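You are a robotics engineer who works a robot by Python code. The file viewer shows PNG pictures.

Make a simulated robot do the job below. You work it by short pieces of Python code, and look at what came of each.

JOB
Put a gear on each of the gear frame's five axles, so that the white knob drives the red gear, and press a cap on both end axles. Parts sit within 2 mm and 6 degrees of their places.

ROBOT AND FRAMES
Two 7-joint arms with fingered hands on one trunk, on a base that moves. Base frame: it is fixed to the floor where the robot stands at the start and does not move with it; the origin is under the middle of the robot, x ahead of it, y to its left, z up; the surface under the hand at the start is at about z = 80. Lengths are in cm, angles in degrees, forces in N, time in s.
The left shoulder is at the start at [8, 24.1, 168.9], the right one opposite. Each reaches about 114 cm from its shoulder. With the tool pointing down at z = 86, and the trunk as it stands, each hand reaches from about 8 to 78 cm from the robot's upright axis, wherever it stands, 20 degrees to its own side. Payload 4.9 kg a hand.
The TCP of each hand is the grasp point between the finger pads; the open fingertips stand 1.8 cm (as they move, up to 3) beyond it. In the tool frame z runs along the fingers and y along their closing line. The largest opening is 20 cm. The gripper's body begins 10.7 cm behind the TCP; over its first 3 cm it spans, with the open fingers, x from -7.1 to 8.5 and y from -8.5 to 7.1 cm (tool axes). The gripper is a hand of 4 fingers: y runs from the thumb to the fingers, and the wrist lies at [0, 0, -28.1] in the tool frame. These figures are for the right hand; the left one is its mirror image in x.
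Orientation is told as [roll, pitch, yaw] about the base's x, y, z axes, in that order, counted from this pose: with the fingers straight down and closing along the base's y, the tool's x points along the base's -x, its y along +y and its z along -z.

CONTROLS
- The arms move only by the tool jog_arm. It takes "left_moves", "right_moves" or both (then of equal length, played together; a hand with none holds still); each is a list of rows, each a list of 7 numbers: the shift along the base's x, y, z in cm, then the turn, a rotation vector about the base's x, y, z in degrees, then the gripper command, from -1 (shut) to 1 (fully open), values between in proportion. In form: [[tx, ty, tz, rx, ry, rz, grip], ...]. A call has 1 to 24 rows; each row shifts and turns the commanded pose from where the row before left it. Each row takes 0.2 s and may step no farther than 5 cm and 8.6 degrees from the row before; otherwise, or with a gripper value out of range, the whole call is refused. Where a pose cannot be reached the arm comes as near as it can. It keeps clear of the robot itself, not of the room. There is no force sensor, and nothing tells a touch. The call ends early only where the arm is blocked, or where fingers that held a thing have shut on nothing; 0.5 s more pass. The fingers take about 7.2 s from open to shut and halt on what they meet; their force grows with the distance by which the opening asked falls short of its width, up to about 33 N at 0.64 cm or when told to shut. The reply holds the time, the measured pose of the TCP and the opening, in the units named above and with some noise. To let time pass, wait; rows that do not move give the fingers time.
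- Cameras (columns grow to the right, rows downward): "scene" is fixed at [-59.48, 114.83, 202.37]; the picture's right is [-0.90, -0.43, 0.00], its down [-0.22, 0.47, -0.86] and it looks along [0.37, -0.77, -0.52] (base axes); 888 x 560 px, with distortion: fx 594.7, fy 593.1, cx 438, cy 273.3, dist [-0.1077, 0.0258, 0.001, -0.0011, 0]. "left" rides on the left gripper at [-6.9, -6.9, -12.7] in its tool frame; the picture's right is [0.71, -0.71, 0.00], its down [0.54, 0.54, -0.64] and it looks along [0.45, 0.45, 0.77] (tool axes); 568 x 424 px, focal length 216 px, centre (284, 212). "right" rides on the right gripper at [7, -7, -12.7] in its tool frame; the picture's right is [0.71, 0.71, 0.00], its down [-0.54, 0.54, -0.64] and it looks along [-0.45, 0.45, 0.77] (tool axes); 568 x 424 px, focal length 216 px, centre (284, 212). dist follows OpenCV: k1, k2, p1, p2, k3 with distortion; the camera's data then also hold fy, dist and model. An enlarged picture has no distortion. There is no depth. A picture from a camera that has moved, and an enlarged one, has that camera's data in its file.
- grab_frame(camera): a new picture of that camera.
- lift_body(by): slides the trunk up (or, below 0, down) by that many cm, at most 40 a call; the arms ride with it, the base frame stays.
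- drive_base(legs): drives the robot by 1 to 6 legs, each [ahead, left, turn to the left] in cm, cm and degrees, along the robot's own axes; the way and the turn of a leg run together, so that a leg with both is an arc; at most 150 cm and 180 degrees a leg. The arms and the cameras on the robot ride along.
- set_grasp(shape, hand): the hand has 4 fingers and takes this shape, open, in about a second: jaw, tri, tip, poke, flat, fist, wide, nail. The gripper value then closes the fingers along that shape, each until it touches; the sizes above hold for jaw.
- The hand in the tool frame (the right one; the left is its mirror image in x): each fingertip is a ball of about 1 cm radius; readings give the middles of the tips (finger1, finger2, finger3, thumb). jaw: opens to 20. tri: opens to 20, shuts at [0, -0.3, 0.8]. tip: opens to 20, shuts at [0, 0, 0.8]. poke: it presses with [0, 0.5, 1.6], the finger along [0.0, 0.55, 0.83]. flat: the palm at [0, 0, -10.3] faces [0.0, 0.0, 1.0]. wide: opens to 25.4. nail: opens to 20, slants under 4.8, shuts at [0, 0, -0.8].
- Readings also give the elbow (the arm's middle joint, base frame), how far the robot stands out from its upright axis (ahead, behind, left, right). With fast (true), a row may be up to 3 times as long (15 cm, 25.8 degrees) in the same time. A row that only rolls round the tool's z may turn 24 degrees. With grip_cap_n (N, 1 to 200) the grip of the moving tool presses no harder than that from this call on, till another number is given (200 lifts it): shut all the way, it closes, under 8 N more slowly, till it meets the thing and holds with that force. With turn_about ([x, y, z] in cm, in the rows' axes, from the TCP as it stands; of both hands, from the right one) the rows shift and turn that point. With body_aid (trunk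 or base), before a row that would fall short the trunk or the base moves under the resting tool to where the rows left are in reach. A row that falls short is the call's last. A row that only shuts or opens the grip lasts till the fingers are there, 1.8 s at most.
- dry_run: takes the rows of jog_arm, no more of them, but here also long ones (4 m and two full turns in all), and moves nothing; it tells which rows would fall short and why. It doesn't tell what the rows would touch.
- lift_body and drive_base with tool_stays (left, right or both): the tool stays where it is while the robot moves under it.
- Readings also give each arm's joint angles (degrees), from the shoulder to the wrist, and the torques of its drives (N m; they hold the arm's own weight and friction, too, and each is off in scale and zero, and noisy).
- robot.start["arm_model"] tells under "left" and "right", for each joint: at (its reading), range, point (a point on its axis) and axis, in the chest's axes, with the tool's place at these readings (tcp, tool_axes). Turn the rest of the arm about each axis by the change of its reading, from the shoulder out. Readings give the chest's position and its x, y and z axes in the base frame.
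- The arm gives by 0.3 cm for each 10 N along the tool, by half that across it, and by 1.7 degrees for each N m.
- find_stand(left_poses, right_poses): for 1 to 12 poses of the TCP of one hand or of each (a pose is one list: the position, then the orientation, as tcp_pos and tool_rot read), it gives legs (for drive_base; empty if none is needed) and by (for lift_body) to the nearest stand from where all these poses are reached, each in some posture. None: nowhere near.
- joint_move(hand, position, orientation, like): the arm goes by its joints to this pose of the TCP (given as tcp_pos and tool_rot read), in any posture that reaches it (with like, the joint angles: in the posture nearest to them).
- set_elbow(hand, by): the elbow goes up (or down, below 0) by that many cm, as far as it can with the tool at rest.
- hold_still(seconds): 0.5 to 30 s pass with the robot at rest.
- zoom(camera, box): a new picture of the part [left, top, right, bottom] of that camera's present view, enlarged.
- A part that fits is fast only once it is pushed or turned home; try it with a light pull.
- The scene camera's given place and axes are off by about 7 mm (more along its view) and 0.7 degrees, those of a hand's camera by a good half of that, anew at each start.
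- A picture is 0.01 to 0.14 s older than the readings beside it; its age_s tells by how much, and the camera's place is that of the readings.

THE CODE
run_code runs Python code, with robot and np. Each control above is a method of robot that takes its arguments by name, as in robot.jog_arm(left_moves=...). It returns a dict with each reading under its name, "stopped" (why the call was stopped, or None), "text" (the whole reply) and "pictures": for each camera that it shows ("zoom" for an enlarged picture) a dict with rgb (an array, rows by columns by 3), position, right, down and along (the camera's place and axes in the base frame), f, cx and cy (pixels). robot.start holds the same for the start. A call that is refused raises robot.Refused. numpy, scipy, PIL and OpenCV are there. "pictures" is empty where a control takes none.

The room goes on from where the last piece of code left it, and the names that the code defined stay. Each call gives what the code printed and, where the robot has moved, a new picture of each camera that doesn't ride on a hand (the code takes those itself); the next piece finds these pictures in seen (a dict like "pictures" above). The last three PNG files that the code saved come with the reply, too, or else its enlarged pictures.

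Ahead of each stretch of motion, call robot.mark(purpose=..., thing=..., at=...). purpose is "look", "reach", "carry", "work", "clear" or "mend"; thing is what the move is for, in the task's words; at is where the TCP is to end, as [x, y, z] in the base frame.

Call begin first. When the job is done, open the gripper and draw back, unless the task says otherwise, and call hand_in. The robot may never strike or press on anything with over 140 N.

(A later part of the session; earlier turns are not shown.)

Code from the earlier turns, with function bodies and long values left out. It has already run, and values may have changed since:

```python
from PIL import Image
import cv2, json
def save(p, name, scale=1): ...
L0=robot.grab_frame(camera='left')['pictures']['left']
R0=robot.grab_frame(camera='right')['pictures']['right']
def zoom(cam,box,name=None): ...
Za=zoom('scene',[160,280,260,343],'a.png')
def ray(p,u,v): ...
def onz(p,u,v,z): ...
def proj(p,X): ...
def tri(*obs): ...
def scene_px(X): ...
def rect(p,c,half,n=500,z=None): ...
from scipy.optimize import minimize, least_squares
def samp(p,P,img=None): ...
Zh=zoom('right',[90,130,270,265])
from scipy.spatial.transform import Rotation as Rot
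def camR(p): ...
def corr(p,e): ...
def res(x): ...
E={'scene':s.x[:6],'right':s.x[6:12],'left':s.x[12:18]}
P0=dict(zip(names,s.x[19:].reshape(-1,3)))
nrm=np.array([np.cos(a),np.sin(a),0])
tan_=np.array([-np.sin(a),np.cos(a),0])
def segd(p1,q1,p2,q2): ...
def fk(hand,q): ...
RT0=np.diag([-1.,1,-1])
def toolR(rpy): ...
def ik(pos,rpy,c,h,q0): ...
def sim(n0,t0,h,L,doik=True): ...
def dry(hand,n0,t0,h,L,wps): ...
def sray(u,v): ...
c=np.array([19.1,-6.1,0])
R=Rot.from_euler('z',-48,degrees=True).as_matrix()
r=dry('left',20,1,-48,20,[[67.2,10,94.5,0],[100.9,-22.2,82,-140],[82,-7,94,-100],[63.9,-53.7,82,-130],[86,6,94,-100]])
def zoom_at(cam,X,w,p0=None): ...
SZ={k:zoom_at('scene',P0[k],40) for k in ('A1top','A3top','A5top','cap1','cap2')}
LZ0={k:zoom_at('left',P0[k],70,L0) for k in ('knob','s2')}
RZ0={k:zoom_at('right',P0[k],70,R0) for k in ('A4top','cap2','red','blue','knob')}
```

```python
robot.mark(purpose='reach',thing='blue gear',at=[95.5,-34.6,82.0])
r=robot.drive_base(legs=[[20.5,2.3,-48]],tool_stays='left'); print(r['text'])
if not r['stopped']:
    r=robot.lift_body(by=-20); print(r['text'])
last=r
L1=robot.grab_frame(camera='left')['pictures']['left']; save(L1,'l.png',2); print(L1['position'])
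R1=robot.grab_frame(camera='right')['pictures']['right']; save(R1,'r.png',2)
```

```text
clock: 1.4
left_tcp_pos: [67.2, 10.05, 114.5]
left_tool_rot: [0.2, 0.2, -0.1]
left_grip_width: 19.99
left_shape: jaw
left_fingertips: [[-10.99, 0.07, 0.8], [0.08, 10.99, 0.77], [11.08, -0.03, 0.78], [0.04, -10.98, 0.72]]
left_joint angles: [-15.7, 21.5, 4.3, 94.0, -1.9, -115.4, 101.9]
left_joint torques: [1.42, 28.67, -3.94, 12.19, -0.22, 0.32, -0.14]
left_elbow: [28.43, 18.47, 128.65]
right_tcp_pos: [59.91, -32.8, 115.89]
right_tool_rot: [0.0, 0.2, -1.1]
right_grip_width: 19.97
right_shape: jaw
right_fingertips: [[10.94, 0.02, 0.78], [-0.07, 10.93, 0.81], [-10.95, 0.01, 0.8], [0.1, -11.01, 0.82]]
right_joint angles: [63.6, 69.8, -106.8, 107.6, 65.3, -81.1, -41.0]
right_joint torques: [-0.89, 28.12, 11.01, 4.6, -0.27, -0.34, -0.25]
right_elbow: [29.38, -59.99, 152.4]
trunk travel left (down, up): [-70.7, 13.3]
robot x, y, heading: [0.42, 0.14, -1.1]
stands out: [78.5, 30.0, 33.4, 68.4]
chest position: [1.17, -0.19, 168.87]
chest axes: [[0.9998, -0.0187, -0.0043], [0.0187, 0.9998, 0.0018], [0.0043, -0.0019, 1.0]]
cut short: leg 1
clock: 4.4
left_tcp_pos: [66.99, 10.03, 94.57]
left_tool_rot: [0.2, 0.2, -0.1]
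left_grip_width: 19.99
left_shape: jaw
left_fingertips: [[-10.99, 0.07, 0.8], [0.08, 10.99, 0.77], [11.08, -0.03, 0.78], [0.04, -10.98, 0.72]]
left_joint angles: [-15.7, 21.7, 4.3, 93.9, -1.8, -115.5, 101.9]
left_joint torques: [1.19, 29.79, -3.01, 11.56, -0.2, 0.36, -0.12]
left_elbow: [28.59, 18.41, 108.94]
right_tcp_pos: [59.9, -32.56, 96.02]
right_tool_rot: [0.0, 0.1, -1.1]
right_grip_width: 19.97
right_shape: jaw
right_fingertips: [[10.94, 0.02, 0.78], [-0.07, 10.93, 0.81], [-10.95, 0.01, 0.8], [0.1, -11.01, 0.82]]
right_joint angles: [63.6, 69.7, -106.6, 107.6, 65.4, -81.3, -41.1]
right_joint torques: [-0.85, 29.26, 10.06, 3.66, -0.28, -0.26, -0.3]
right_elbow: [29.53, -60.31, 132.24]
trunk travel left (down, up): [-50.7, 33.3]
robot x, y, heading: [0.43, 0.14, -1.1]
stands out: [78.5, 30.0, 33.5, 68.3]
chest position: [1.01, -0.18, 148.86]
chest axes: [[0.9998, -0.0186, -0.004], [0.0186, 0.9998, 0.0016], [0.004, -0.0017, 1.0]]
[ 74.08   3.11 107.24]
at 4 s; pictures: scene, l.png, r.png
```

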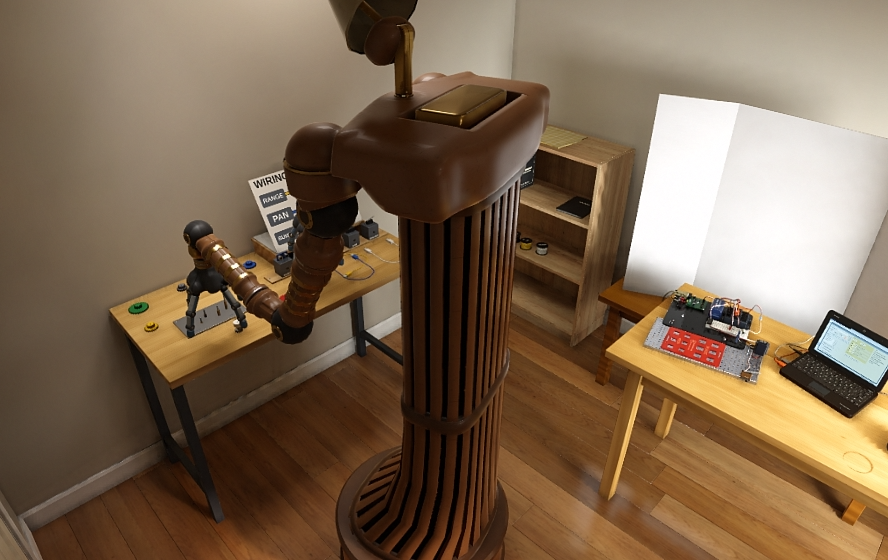

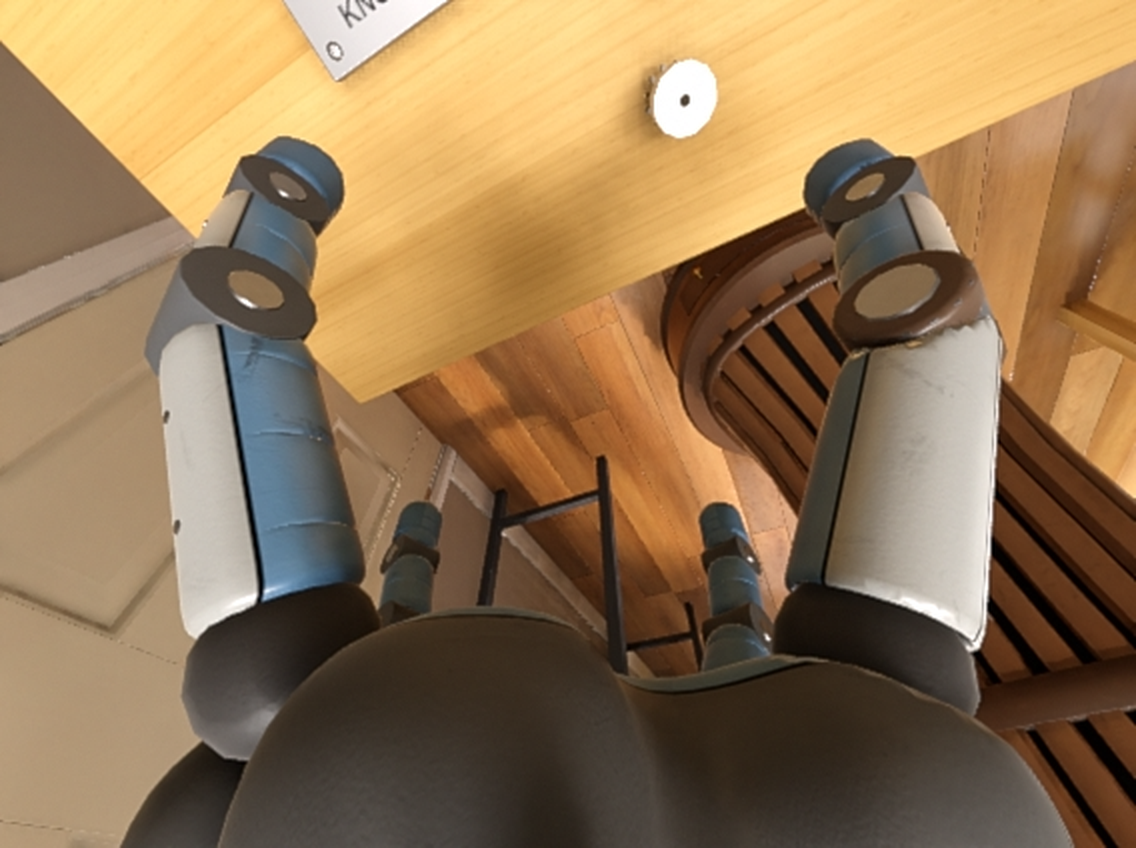

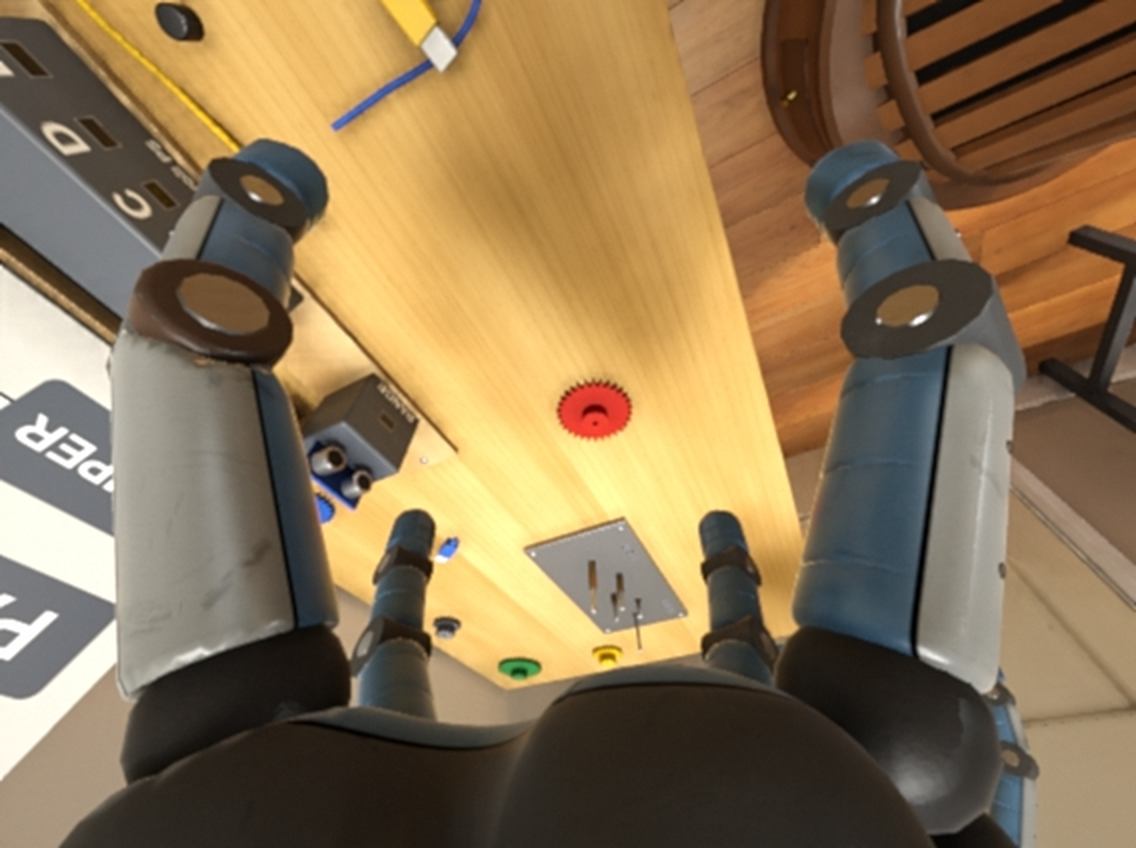

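```python
L1['cam']='left'; R1['cam']='right'
LZ1={k:zoom_at('left',P0[k],90,L1) for k in ('knob','s2')}
RZ1={k:zoom_at('right',P0[k],90,R1) for k in ('A4top','cap2','red')}
s40,c40=np.sin(np.radians(40)),np.cos(np.radians(40)); q=np.sqrt(.5)
RM=np.array([[q,-q,0],[c40*q,c40*q,-s40],[s40*q,s40*q,c40]]).T; PM=np.array([-6.9,-6.9,-12.7])
def tcp_from_cam(p):
    Rt=camR(p)@RM.T; return np.array(p['position'])-Rt@PM, Rt
def rpy(Rt): return Rot.from_matrix(Rt@RT0).as_euler('xyz',degrees=True)
for p in (L0,L1): t,Rt=tcp_from_cam(p); print(t,rpy(Rt))
from scipy.interpolate import PchipInterpolator
CMD=np.array([67.15,10.03,94.56,-0.1,20.0])  # x,y,z,yaw,opening as commanded
def rows_for(wps,n=None,tilt=(0,0),v=3.2,w=6.5,start=None):
    W=np.array([CMD if start is None else start]+[list(x) for x in wps],float); D=np.diff(W,axis=0)
    T=np.maximum.reduce([np.linalg.norm(D[:,:3],axis=1)/v,abs(D[:,3])/w,abs(D[:,4])/0.6,np.full(len(D),1e-3)])
    s=np.r_[0,np.cumsum(T)]; f=PchipInterpolator(s,W)
    n=n or int(np.ceil(s[-1]*1.15+1))
    sp=np.minimum(1,np.minimum(np.arange(n)+.8,n-np.arange(n)-.2)/2.5); u=np.r_[0,np.cumsum(sp)]/sp.sum()*s[-1]
    Q=f(u); d=np.diff(Q,axis=0)
    rows=[]
    for i in range(n):
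        k=sp[i]/sp.sum(); a=np.radians(Q[i,3]-Q[0,3]); tx=tilt[0]*np.cos(a)-tilt[1]*np.sin(a); ty=tilt[0]*np.sin(a)+tilt[1]*np.cos(a)
        rows.append([float(x) for x in (*d[i,:3],tx*k,ty*k,d[i,3],np.clip(Q[i+1,4]/10-1,-1,1))])
    return rows,Q
LOG=[]
def show(r):
    print('t',r['clock'],'tcp',r['left_tcp_pos'],r['left_tool_rot'],'w',r['left_grip_width'],'| cmd',CMD,'| stopped',r['stopped'])
    print(' tips',np.array(r['left_fingertips']).round(2).tolist(),'\n q',r['left_joint angles'],'tau',r['left_joint torques'],'elbow',r['left_elbow'],'chest z',r['chest position'][2])
    ex=[k for k in r if k not in robot.start]
    if ex: print({k:r[k] for k in ex})
def go(wps,n=None,tilt=(0,0),v=3.2,w=6.5,**kw):
    global CMD,last
    rows,Q=rows_for(wps,n,tilt,v,w)
    r=robot.jog_arm(left_moves=rows,**kw); CMD=Q[-1].copy(); last=r; LOG.append((CMD.copy(),{k:x for k,x in r.items() if k!='pictures'})); show(r); return r
rows,Q=rows_for([[75,-8,88.3,-85,12]],tilt=(-0.15,-0.15)); print(len(rows)); print(robot.dry_run(left_moves=rows)['text'])
print('range sensor top',tri((corr(Zh,E['right']),371.5,141),(corr(R1,E['right']),176,254.5)))
```

```text
[ 67.11   9.96 114.33] [-0.    0.11 -0.07]
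[67.14 10.05 94.58] [ 0.14  0.22 -0.08]
17
every row is in reach
left fingertips at the last pose, as now bent (base frame): [[75.7, -18.9, 87.5], [85.7, -7.0, 87.5], [73.8, 3.0, 87.5], [63.8, -8.9, 87.5]]
range sensor top (array([ 79.39, -33.8 ,  89.81]), [0.14, 0.14])
at 4 s; pictures: scene, 064_zoom.png, 065_zoom.png, 066_zoom.png
```

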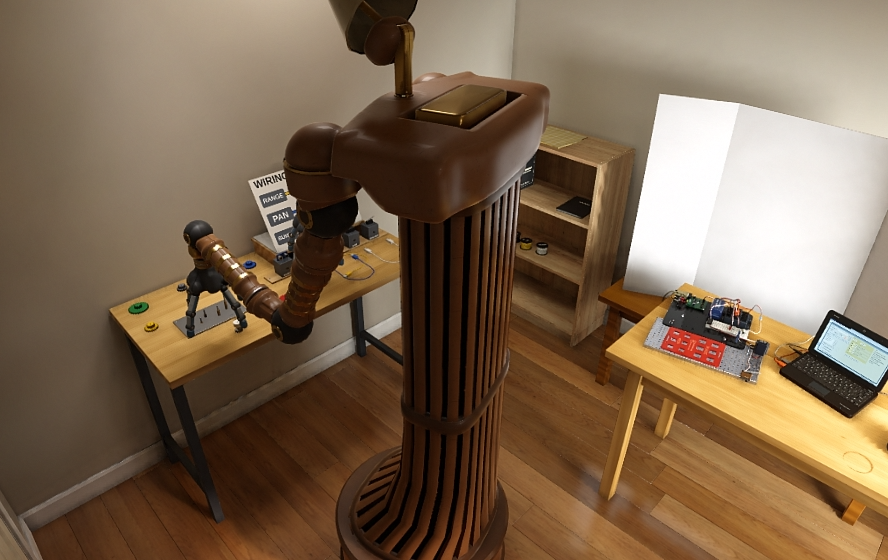

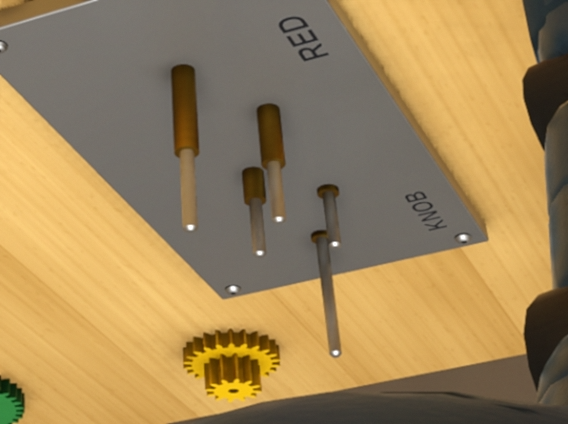

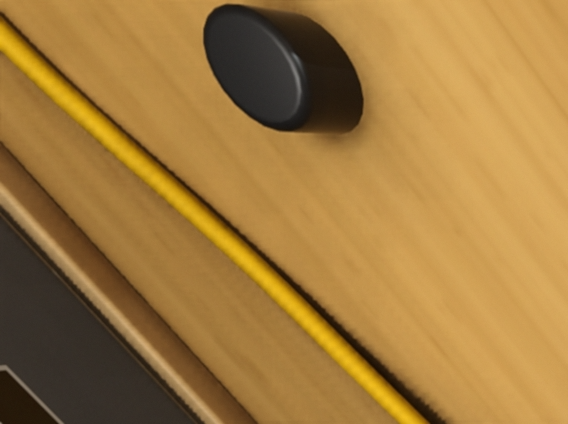

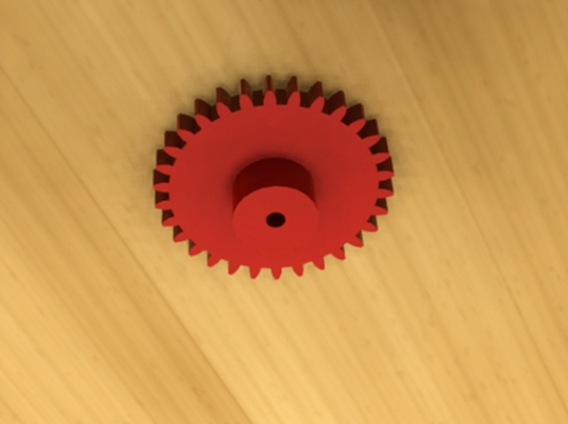

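```python
wp=[[73.5,-9.5,88.6,-110,9]]
rows,Q=rows_for(wp,tilt=(-0.15,-0.15))
def tips_at(c,lag=1.0):
    return np.array([[c[0]+(c[4]/2+1+lag/2)*np.cos(np.radians(c[3]+90*k)),c[1]+(c[4]/2+1+lag/2)*np.sin(np.radians(c[3]+90*k)),c[2]-0.8] for k in range(4)])
dmin=min(np.linalg.norm(tips_at(c)-P0[k],axis=1).min() for c in Q for k in ('A1top','A4top','A5top','knob'))
d=robot.dry_run(left_moves=rows); print(len(rows),dmin,d['text'])
if dmin>3.3 and 'every row is in reach' in d:
    robot.mark(purpose='reach',thing='blue gear',at=[95.5,-34.6,82.0])
    go(wp,tilt=(-0.15,-0.15))
    L2=robot.grab_frame(camera='left')['pictures']['left']; L2['cam']='left'; save(L2,'l.png',2); t,Rt=tcp_from_cam(L2); print(t,rpy(Rt))
```

```text
23 3.364370406785979 every row is in reach
left fingertips at the last pose, as now bent (base frame): [[69.5, -19.8, 87.9], [83.6, -13.2, 87.9], [77.0, 0.9, 87.9], [62.9, -5.7, 87.9]]
t 10.2 tcp [73.24, -9.42, 88.76] [0.1, 0.0, -109.9] w 8.96 | cmd [  73.5   -9.5   88.6 -110.     9. ] | stopped None
 tips [[-5.49, 0.06, 0.8], [0.06, 5.5, 0.81], [5.46, -0.06, 0.84], [0.03, -5.52, 0.8]] 
 q [-17.1, 38.3, -18.1, 60.0, 11.1, -96.4, 14.0] tau [1.47, 36.22, 0.03, 12.58, -0.13, 0.16, -0.22] elbow [37.9, 13.11, 116.38] chest z 148.87
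{"left joints allow a turn about the tool's z of": [200.0, -170.0]}
[73.28 -9.48 88.76] [   0.19   -0.04 -109.8 ]
at 10 s; pictures: scene, l.png
```

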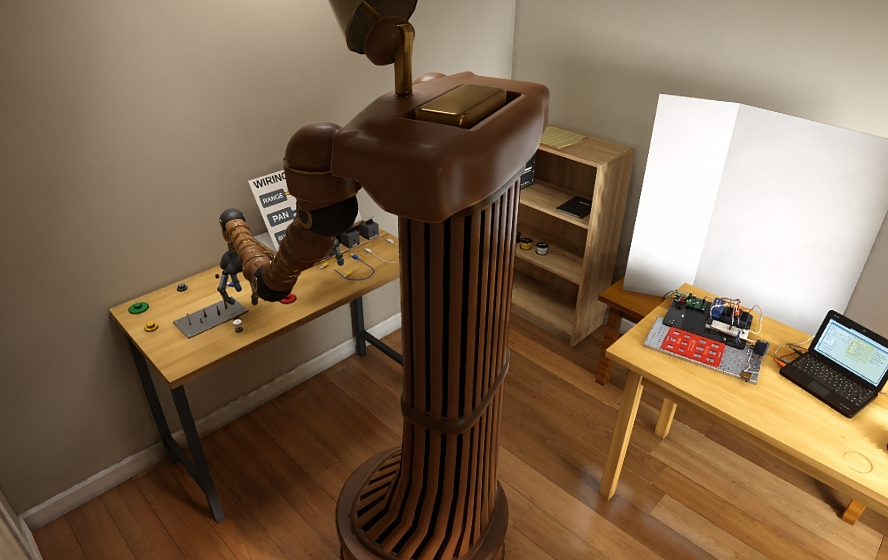

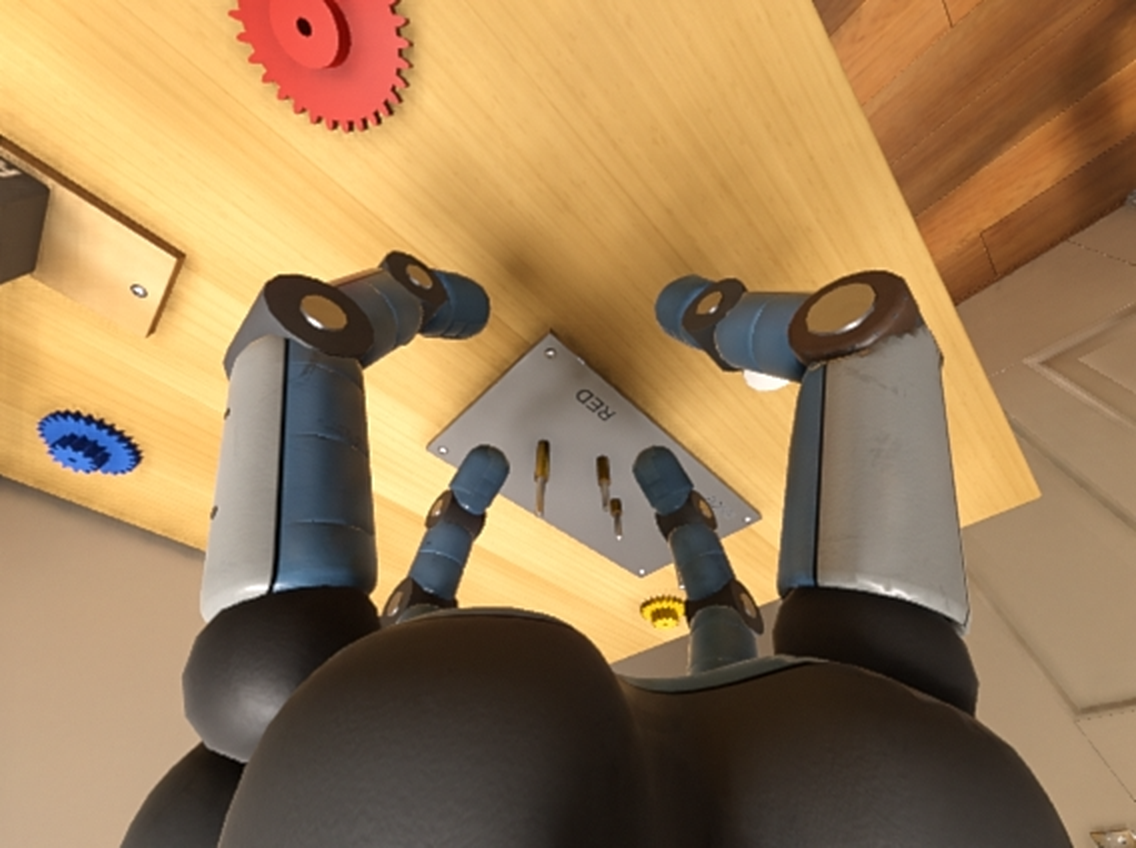

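```python
def visible(p,X,m=8):
    pc=corr(p,E[p['cam']]); 
    if (np.asarray(X)-pc['position'])@pc['along']<3: return False
    u,v=proj(pc,X); return m<u<568-m and m<v<424-m
def montage(ims,name,cols=3,scale=1,labels=None):
    ims=[np.ascontiguousarray(i['rgb'] if isinstance(i,dict) else i).astype(np.uint8).copy() for i in ims]
    h,w=ims[0].shape[:2]; ims=[cv2.resize(i,(w,h)) if i.shape[:2]!=(h,w) else i for i in ims]
    if labels:
        for i,l in zip(ims,labels): cv2.putText(i,str(l),(4,18),0,0.6,(255,255,255),1,cv2.LINE_AA)
    while len(ims)%cols: ims.append(np.zeros_like(ims[0]))
    M=np.vstack([np.hstack(ims[i:i+cols]) for i in range(0,len(ims),cols)])
    im=Image.fromarray(M)
    if scale!=1: im=im.resize((int(im.width*scale),int(im.height*scale)),Image.LANCZOS)
    im.save(name)
RD2=LOG[-1]
LZ2={k:zoom_at('left',P0[k],90,L2) for k in ('A4top','s1','s2','s3','s4','sw','red','blue','yellow')}
montage(list(LZ2.values()),'a.png',labels=list(LZ2))
R2=robot.grab_frame(camera='right')['pictures']['right']; R2['cam']='right'
zr=zoom_at('right',[73.3,-9.5,93],200,R2); save(zr,'b.png',2)
zs=zoom_at('scene',[73.3,-9.5,95],130); save(zs,'c.png',1.3)
```

```text
at 10 s; pictures: a.png, b.png, c.png
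```

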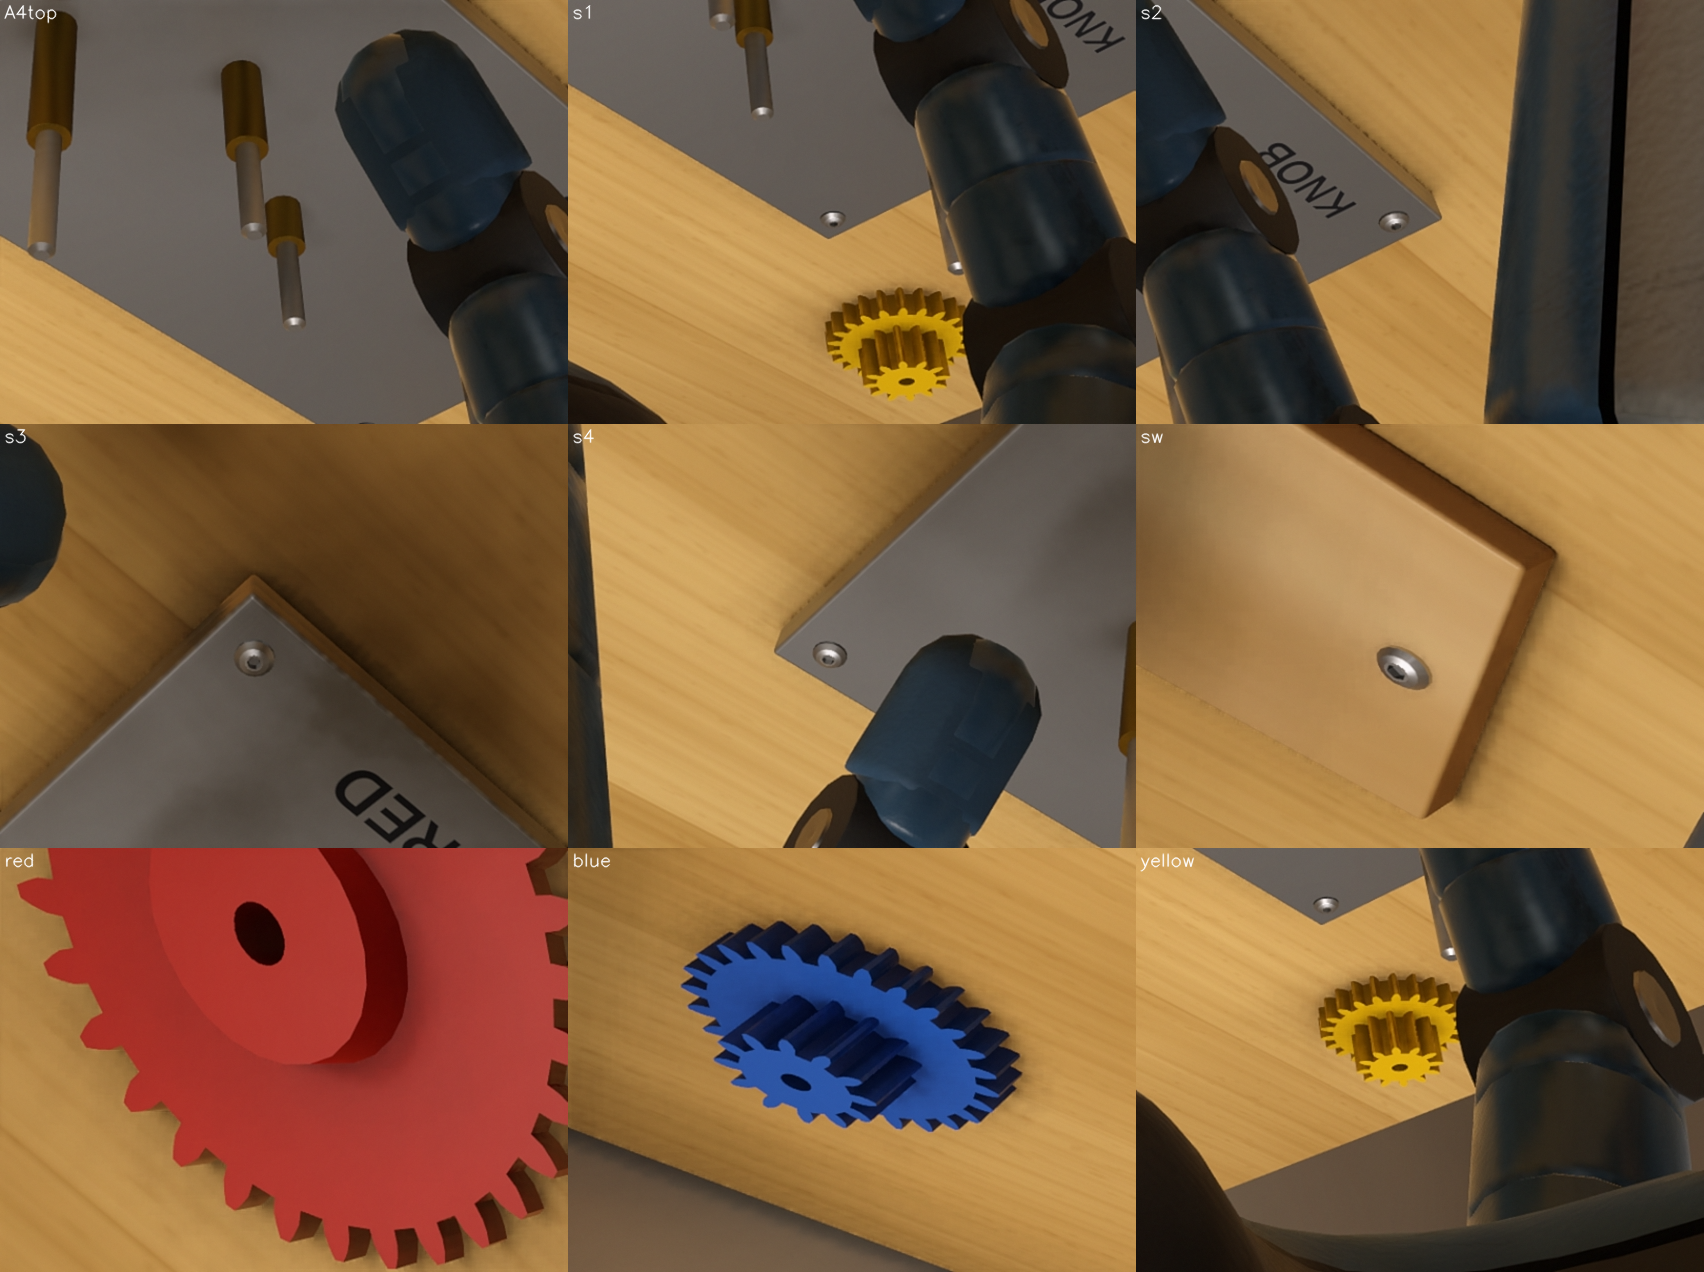

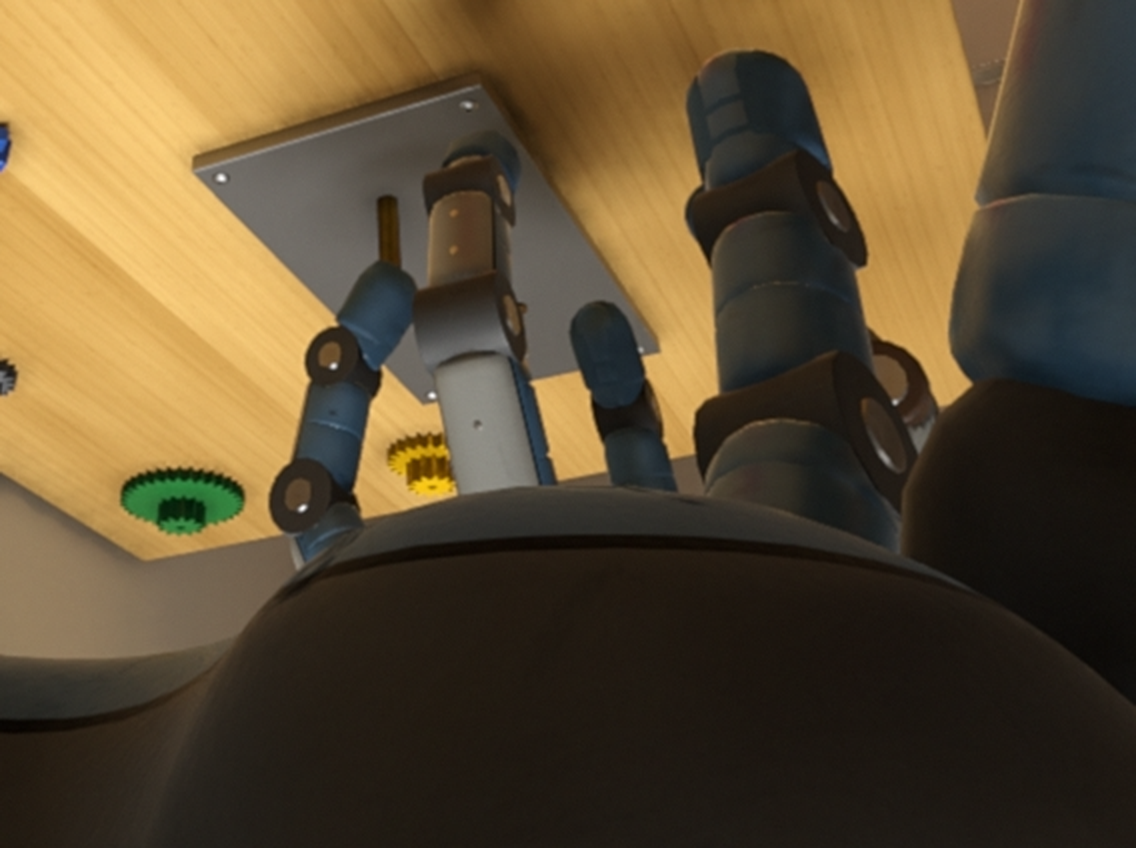

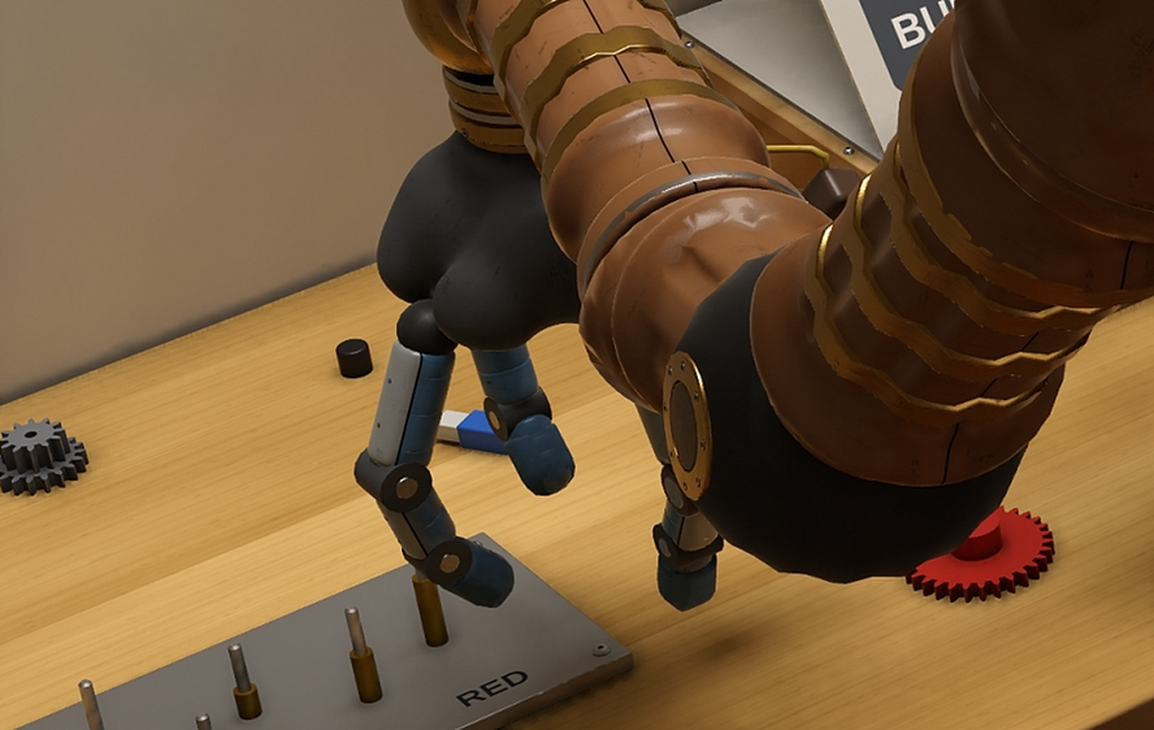

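```python
robot.mark(purpose='reach',thing='blue gear',at=[95.5,-34.6,82.0])
r=robot.drive_base(legs=[[20.1,2.2,-47]],tool_stays='left'); print(r['text']); last=r
L3=robot.grab_frame(camera='left')['pictures']['left']; L3['cam']='left'; t,Rt=tcp_from_cam(L3); print(t,rpy(Rt))
R3=robot.grab_frame(camera='right')['pictures']['right']; R3['cam']='right'; save(R3,'r.png',1.5)
```

```text
clock: 17.3
left_tcp_pos: [73.19, -9.23, 88.81]
left_tool_rot: [0.0, 0.0, -109.9]
left_grip_width: 8.96
left_shape: jaw
left_fingertips: [[-5.49, 0.06, 0.8], [0.06, 5.5, 0.81], [5.46, -0.06, 0.84], [0.03, -5.52, 0.8]]
left_joint angles: [20.7, -13.3, 3.3, 126.6, 0.9, -113.2, 4.5]
left_joint torques: [1.58, 11.61, -2.74, 11.93, -0.33, 0.2, -0.24]
left_elbow: [37.09, 7.23, 104.33]
right_tcp_pos: [35.87, -71.71, 96.01]
right_tool_rot: [0.1, 0.2, -47.9]
right_grip_width: 19.97
right_shape: jaw
right_fingertips: [[10.94, 0.02, 0.78], [-0.07, 10.93, 0.81], [-10.95, 0.01, 0.8], [0.1, -11.01, 0.82]]
right_joint angles: [63.5, 69.7, -106.6, 107.2, 65.4, -81.2, -41.3]
right_joint torques: [-0.57, 29.92, 11.01, 4.46, -0.14, -0.29, -0.22]
right_elbow: [-4.51, -68.23, 132.16]
trunk travel left (down, up): [-50.7, 33.3]
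robot x, y, heading: [19.16, -6.27, -47.9]
stands out: [72.0, 30.0, 47.2, 68.1]
chest position: [19.38, -6.46, 148.82]
chest axes: [[0.6702, -0.7422, -0.0029], [0.7422, 0.6702, 0.0007], [0.0014, -0.0026, 1.0]]
[73.07 -9.27 88.71] [  -0.08   -0.02 -109.84]
at 17 s; pictures: scene, r.png
```

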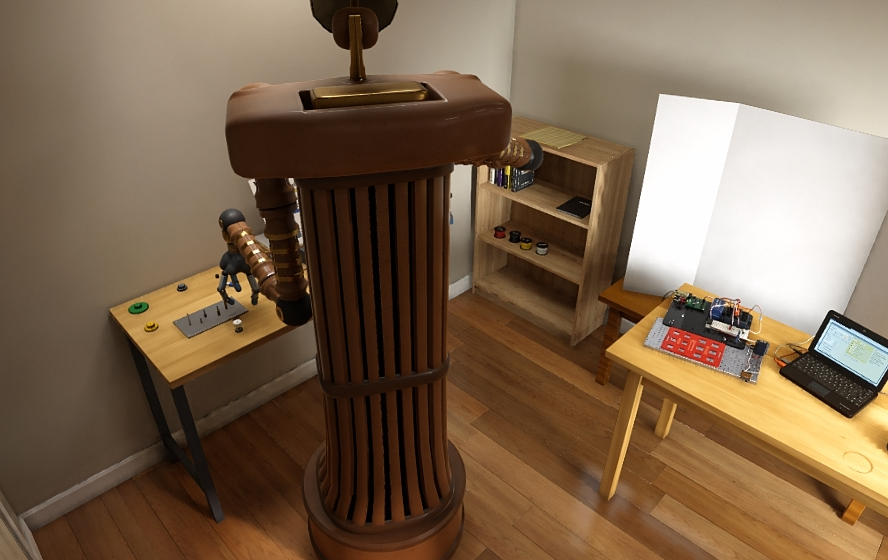

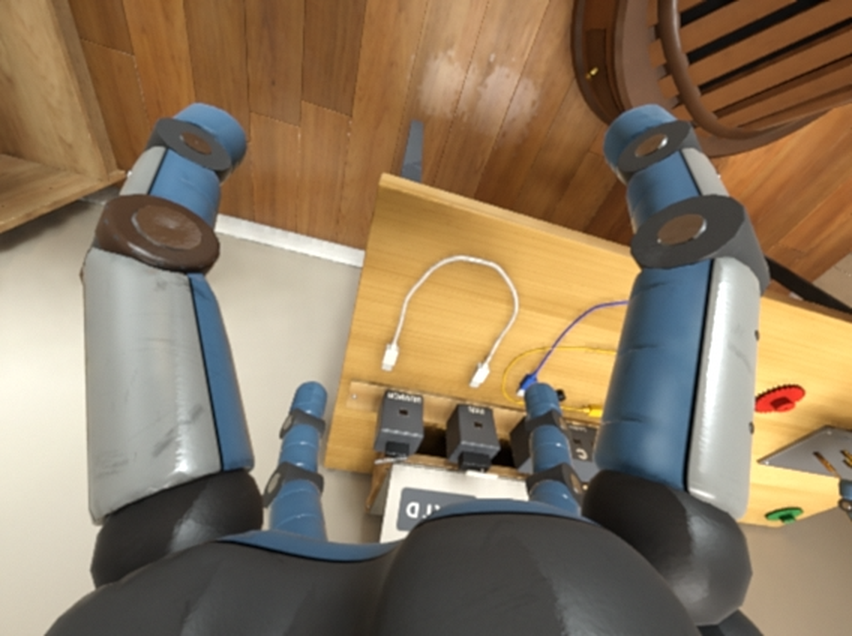

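```python
from scipy.ndimage import gaussian_filter
LZ3={k:zoom_at('left',P0[k],90,L3) for k in ('A4top','s1','s2','s3','s4','sw','red','blue')}
RD3={k:x for k,x in last.items() if k!='pictures'}
def grads(p):
    if 'G' not in p:
        I=np.sqrt(p['rgb'].astype(np.float32)+4)
        p['G']=(np.stack([gaussian_filter(I[...,c],0.9,order=(0,1)) for c in range(3)],-1),np.stack([gaussian_filter(I[...,c],0.9,order=(1,0)) for c in range(3)],-1))
    return p['G']
def gn(p,uv,n):
    Gx,Gy=grads(p); sh=uv.shape[:-1]; u=uv[...,0].astype(np.float32).reshape(sh[0],-1); v=uv[...,1].astype(np.float32).reshape(sh[0],-1)
    gx=cv2.remap(Gx,u,v,cv2.INTER_CUBIC).reshape(*sh,3); gy=cv2.remap(Gy,u,v,cv2.INTER_CUBIC).reshape(*sh,3)
    return np.linalg.norm(gx*n[...,0:1]+gy*n[...,1:2],axis=-1)
def normals(pc,P,T):
    uv=proj(pc,P); d=proj(pc,P+1e-3*T)-uv; d/=np.linalg.norm(d,axis=1,keepdims=True)+1e-12
    return uv,np.stack([-d[:,1],d[:,0]],1)
def search(p,uv,n,S):
    o=np.arange(-S-.5,S+.51,0.5); g=gn(p,uv[:,None]+n[:,None]*o[None,:,None],n[:,None])
    pk=np.zeros_like(g,bool); pk[:,1:-1]=(g[:,1:-1]>=g[:,:-2])&(g[:,1:-1]>g[:,2:])
    sc=np.where(pk,g*np.exp(-0.5*(o/(0.8*S))**2),0); i=np.clip(sc.argmax(1),1,len(o)-2); k=np.arange(len(uv))
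    a,b,c=g[k,i-1],g[k,i],g[k,i+1]; d=o[i]+0.5*np.clip(0.5*(a-c)/(a-2*b+c-1e-9),-1,1)
    H,W=p['rgb'].shape[:2]; ok=(sc.max(1)>0.09)&(uv[:,0]>3)&(uv[:,0]<W-4)&(uv[:,1]>3)&(uv[:,1]<H-4)
    return d,np.where(ok,np.minimum(b/0.4,1),0)
def coarse(p,uv,n,S,step=1):
    o=np.arange(-S,S+.1,step); O=np.stack(np.meshgrid(o,o),-1).reshape(-1,2)
    if len(uv)>150: j=np.linspace(0,len(uv)-1,150).astype(int); uv,n=uv[j],n[j]
    g=np.minimum(gn(p,uv[:,None]+O[None],n[:,None]),0.8).mean(0); return O[g.argmax()],g.max()
def circ(c,r,K=48,a0=0,a1=2*np.pi):
    a=np.linspace(a0,a1,K,endpoint=False)+(a1-a0)/K/2
    return np.asarray(c)+r*np.stack([np.cos(a),np.sin(a),0*a],1),np.stack([-np.sin(a),np.cos(a),0*a],1)
def cat(*L): return np.vstack([l[0] for l in L]),np.vstack([l[1] for l in L])
def sil(c,r,z0,z1,cam,K=10):
    d=np.asarray(cam)[:2]-np.asarray(c)[:2]; D=np.linalg.norm(d); az=np.arctan2(d[1],d[0]); da=np.arccos(min(r/D,1)); z=np.linspace(z0,z1,K); out=[]
    for s in (-1,1): out.append((np.stack([c[0]+r*np.cos(az+s*da)+0*z,c[1]+r*np.sin(az+s*da)+0*z,z],1),np.tile([0,0,1.],(K,1))))
    return cat(*out)
def edgefit(ps,pcs,model,x0,Ss=(4,3,2,1.5),prior=None):
    x=np.array(x0,float)
    for S in Ss:
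        obs=[]
        for p,pc in zip(ps,pcs):
            m=model(x,pc['position']); uv,n=normals(pc,m[0],m[1]); d,w=search(p,uv,n,S)
            if len(m)>2: w=w*m[2]()
            obs.append((pc,uv+n*d[:,None],n,w))
        def f(x):
            r=[((proj(pc,model(x,pc['position'])[0])-q_)*n).sum(1)*w for pc,q_,n,w in obs]
            return np.concatenate(r+[1e-2*(x-x0) if prior is None else prior(x)])
        s=least_squares(f,x,loss='cauchy',f_scale=0.6 if S<3 else 1.5); x=s.x
    W=np.concatenate([o[3] for o in obs]); r=s.fun[:len(W)]; good=(W>0.2)&(abs(r)<1.0*W)
    return x,dict(frac=round(float(good.mean()),2),rms=round(float(np.sqrt(np.mean(r[good]**2))) if good.any() else 9,2))
def overlay(p,pc,P,k=2,box=None,col=(0,255,255)):
    im=cv2.resize((255*(p['rgb']/255.)**0.7).astype(np.uint8),None,fx=k,fy=k,interpolation=cv2.INTER_CUBIC)
    for u,v in proj(pc,P): cv2.circle(im,(int(round((u+.5)*k-.5)),int(round((v+.5)*k-.5))),1,col,-1)
    if box is not None:
        u,v,h=box; im=cv2.getRectSubPix(im,(int(2*h*k),int(2*h*k)),(float(u*k),float(v*k))); im=cv2.resize(im,(300,300),interpolation=cv2.INTER_AREA)
    return im
def axle_model(x,cam):
    # x,y, plate z, collar top z, collar r, pin r, pin length
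    c=x[:2]; d=np.asarray(cam)[:2]-c; az=np.arctan2(d[1],d[0])
    return cat(sil(c,x[4],x[2]+.03,x[3]-.03,cam),sil(c,x[5],x[3]+.4,x[3]+x[6]-.2,cam),circ([*c,x[2]],x[4],16,az-1.4,az+1.4),circ([*c,x[3]],x[4],28,az-2.45,az+2.45),circ([*c,x[3]],x[5],10,az-1.3,az+1.3))
ims=[]
p=LZ2['A4top']; pc=corr(p,E['left'])
for k,zc in (('A5top',83.8),('A4top',82.8),('A3top',81.8)):
    x0=np.r_[P0[k][:2],80.55,zc-.05,0.5,0.25,2.0]; P,T=axle_model(x0,pc['position']); uv,n=normals(pc,P,T); o,g=coarse(p,uv,n,25)
    c=onz(pc,*(proj(pc,[*x0[:2],x0[3]])+o),x0[3]); x0[:2]=c[:2]
    x,i=edgefit([p],[pc],axle_model,x0,prior=lambda x:np.r_[(x[2]-80.55)*100,(x[6]-2)*100]); print(k,o,x.round(3).tolist(),i)
    ims.append(overlay(p,pc,axle_model(x,pc['position'])[0],3,(*proj(pc,c),130)))
for k,r0,dz in (('s3',0.33,-.2),('s4',0.33,-.2),('sw',0.33,-.2),('red',0.27,0),('blue',0.27,0)):
    p=LZ2[k]; pc=corr(p,E['left']); c=P0[k]+[0,0,dz]; best=max([(*coarse(p,*normals(pc,*circ(c,r0*s_)),35),r0*s_) for s_ in (0.9,1,1.1,1.2)],key=lambda t:t[1])
    c=onz(pc,*(proj(pc,c)+best[0]),c[2]); md=lambda x,cam:circ([x[0],x[1],c[2]],x[2])
    x,i=edgefit([p],[pc],md,[*c[:2],best[2]]); print(k,best,x.round(3).tolist(),i); ims.append(overlay(p,pc,md(x,0)[0],3,(*proj(pc,c),45)))
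montage(ims,'a.png',4)
p=LZ2['red']; pc=corr(p,E['left']); c=onz(pc,259,85,81.74)
Image.fromarray(rect(pc,c-[0,0,1.2],3.5,1000)).save('b.png')
```

```text
A5top [-25.  24.] [82.73, -7.117, 80.55, 83.748, 0.437, 0.251, 2.0] {'frac': 0.99, 'rms': 0.31}
A4top [-24.  21.] [82.309, -2.923, 80.55, 82.744, 0.435, 0.25, 2.0] {'frac': 0.98, 'rms': 0.28}
A3top [-23.  18.] [85.814, 0.075, 80.55, 81.744, 0.431, 0.25, 2.0] {'frac': 0.99, 'rms': 0.24}
s3 (array([-28.,  33.]), np.float64(0.5902222874716553), 0.29700000000000004) [76.284, -9.467, 0.288] {'frac': 0.77, 'rms': 0.4}
s4 (array([-23.,  24.]), np.float64(0.7150995461199935), 0.36300000000000004) [86.307, -13.069, 0.362] {'frac': 0.9, 'rms': 0.32}
sw (array([-23.,  35.]), np.float64(0.6808939960008874), 0.36300000000000004) [81.892, -30.108, 0.382] {'frac': 0.69, 'rms': 0.47}
red (array([35., 19.]), np.float64(0.18937320946296402), 0.29700000000000004) [66.914, -22.189, 0.489] {'frac': 0.19, 'rms': 0.22}
blue (array([-14.,  21.]), np.float64(0.7999999999999998), 0.24300000000000002) [96.467, -34.989, 0.248] {'frac': 1.0, 'rms': 0.11}
at 17 s; pictures: a.png, b.png
```

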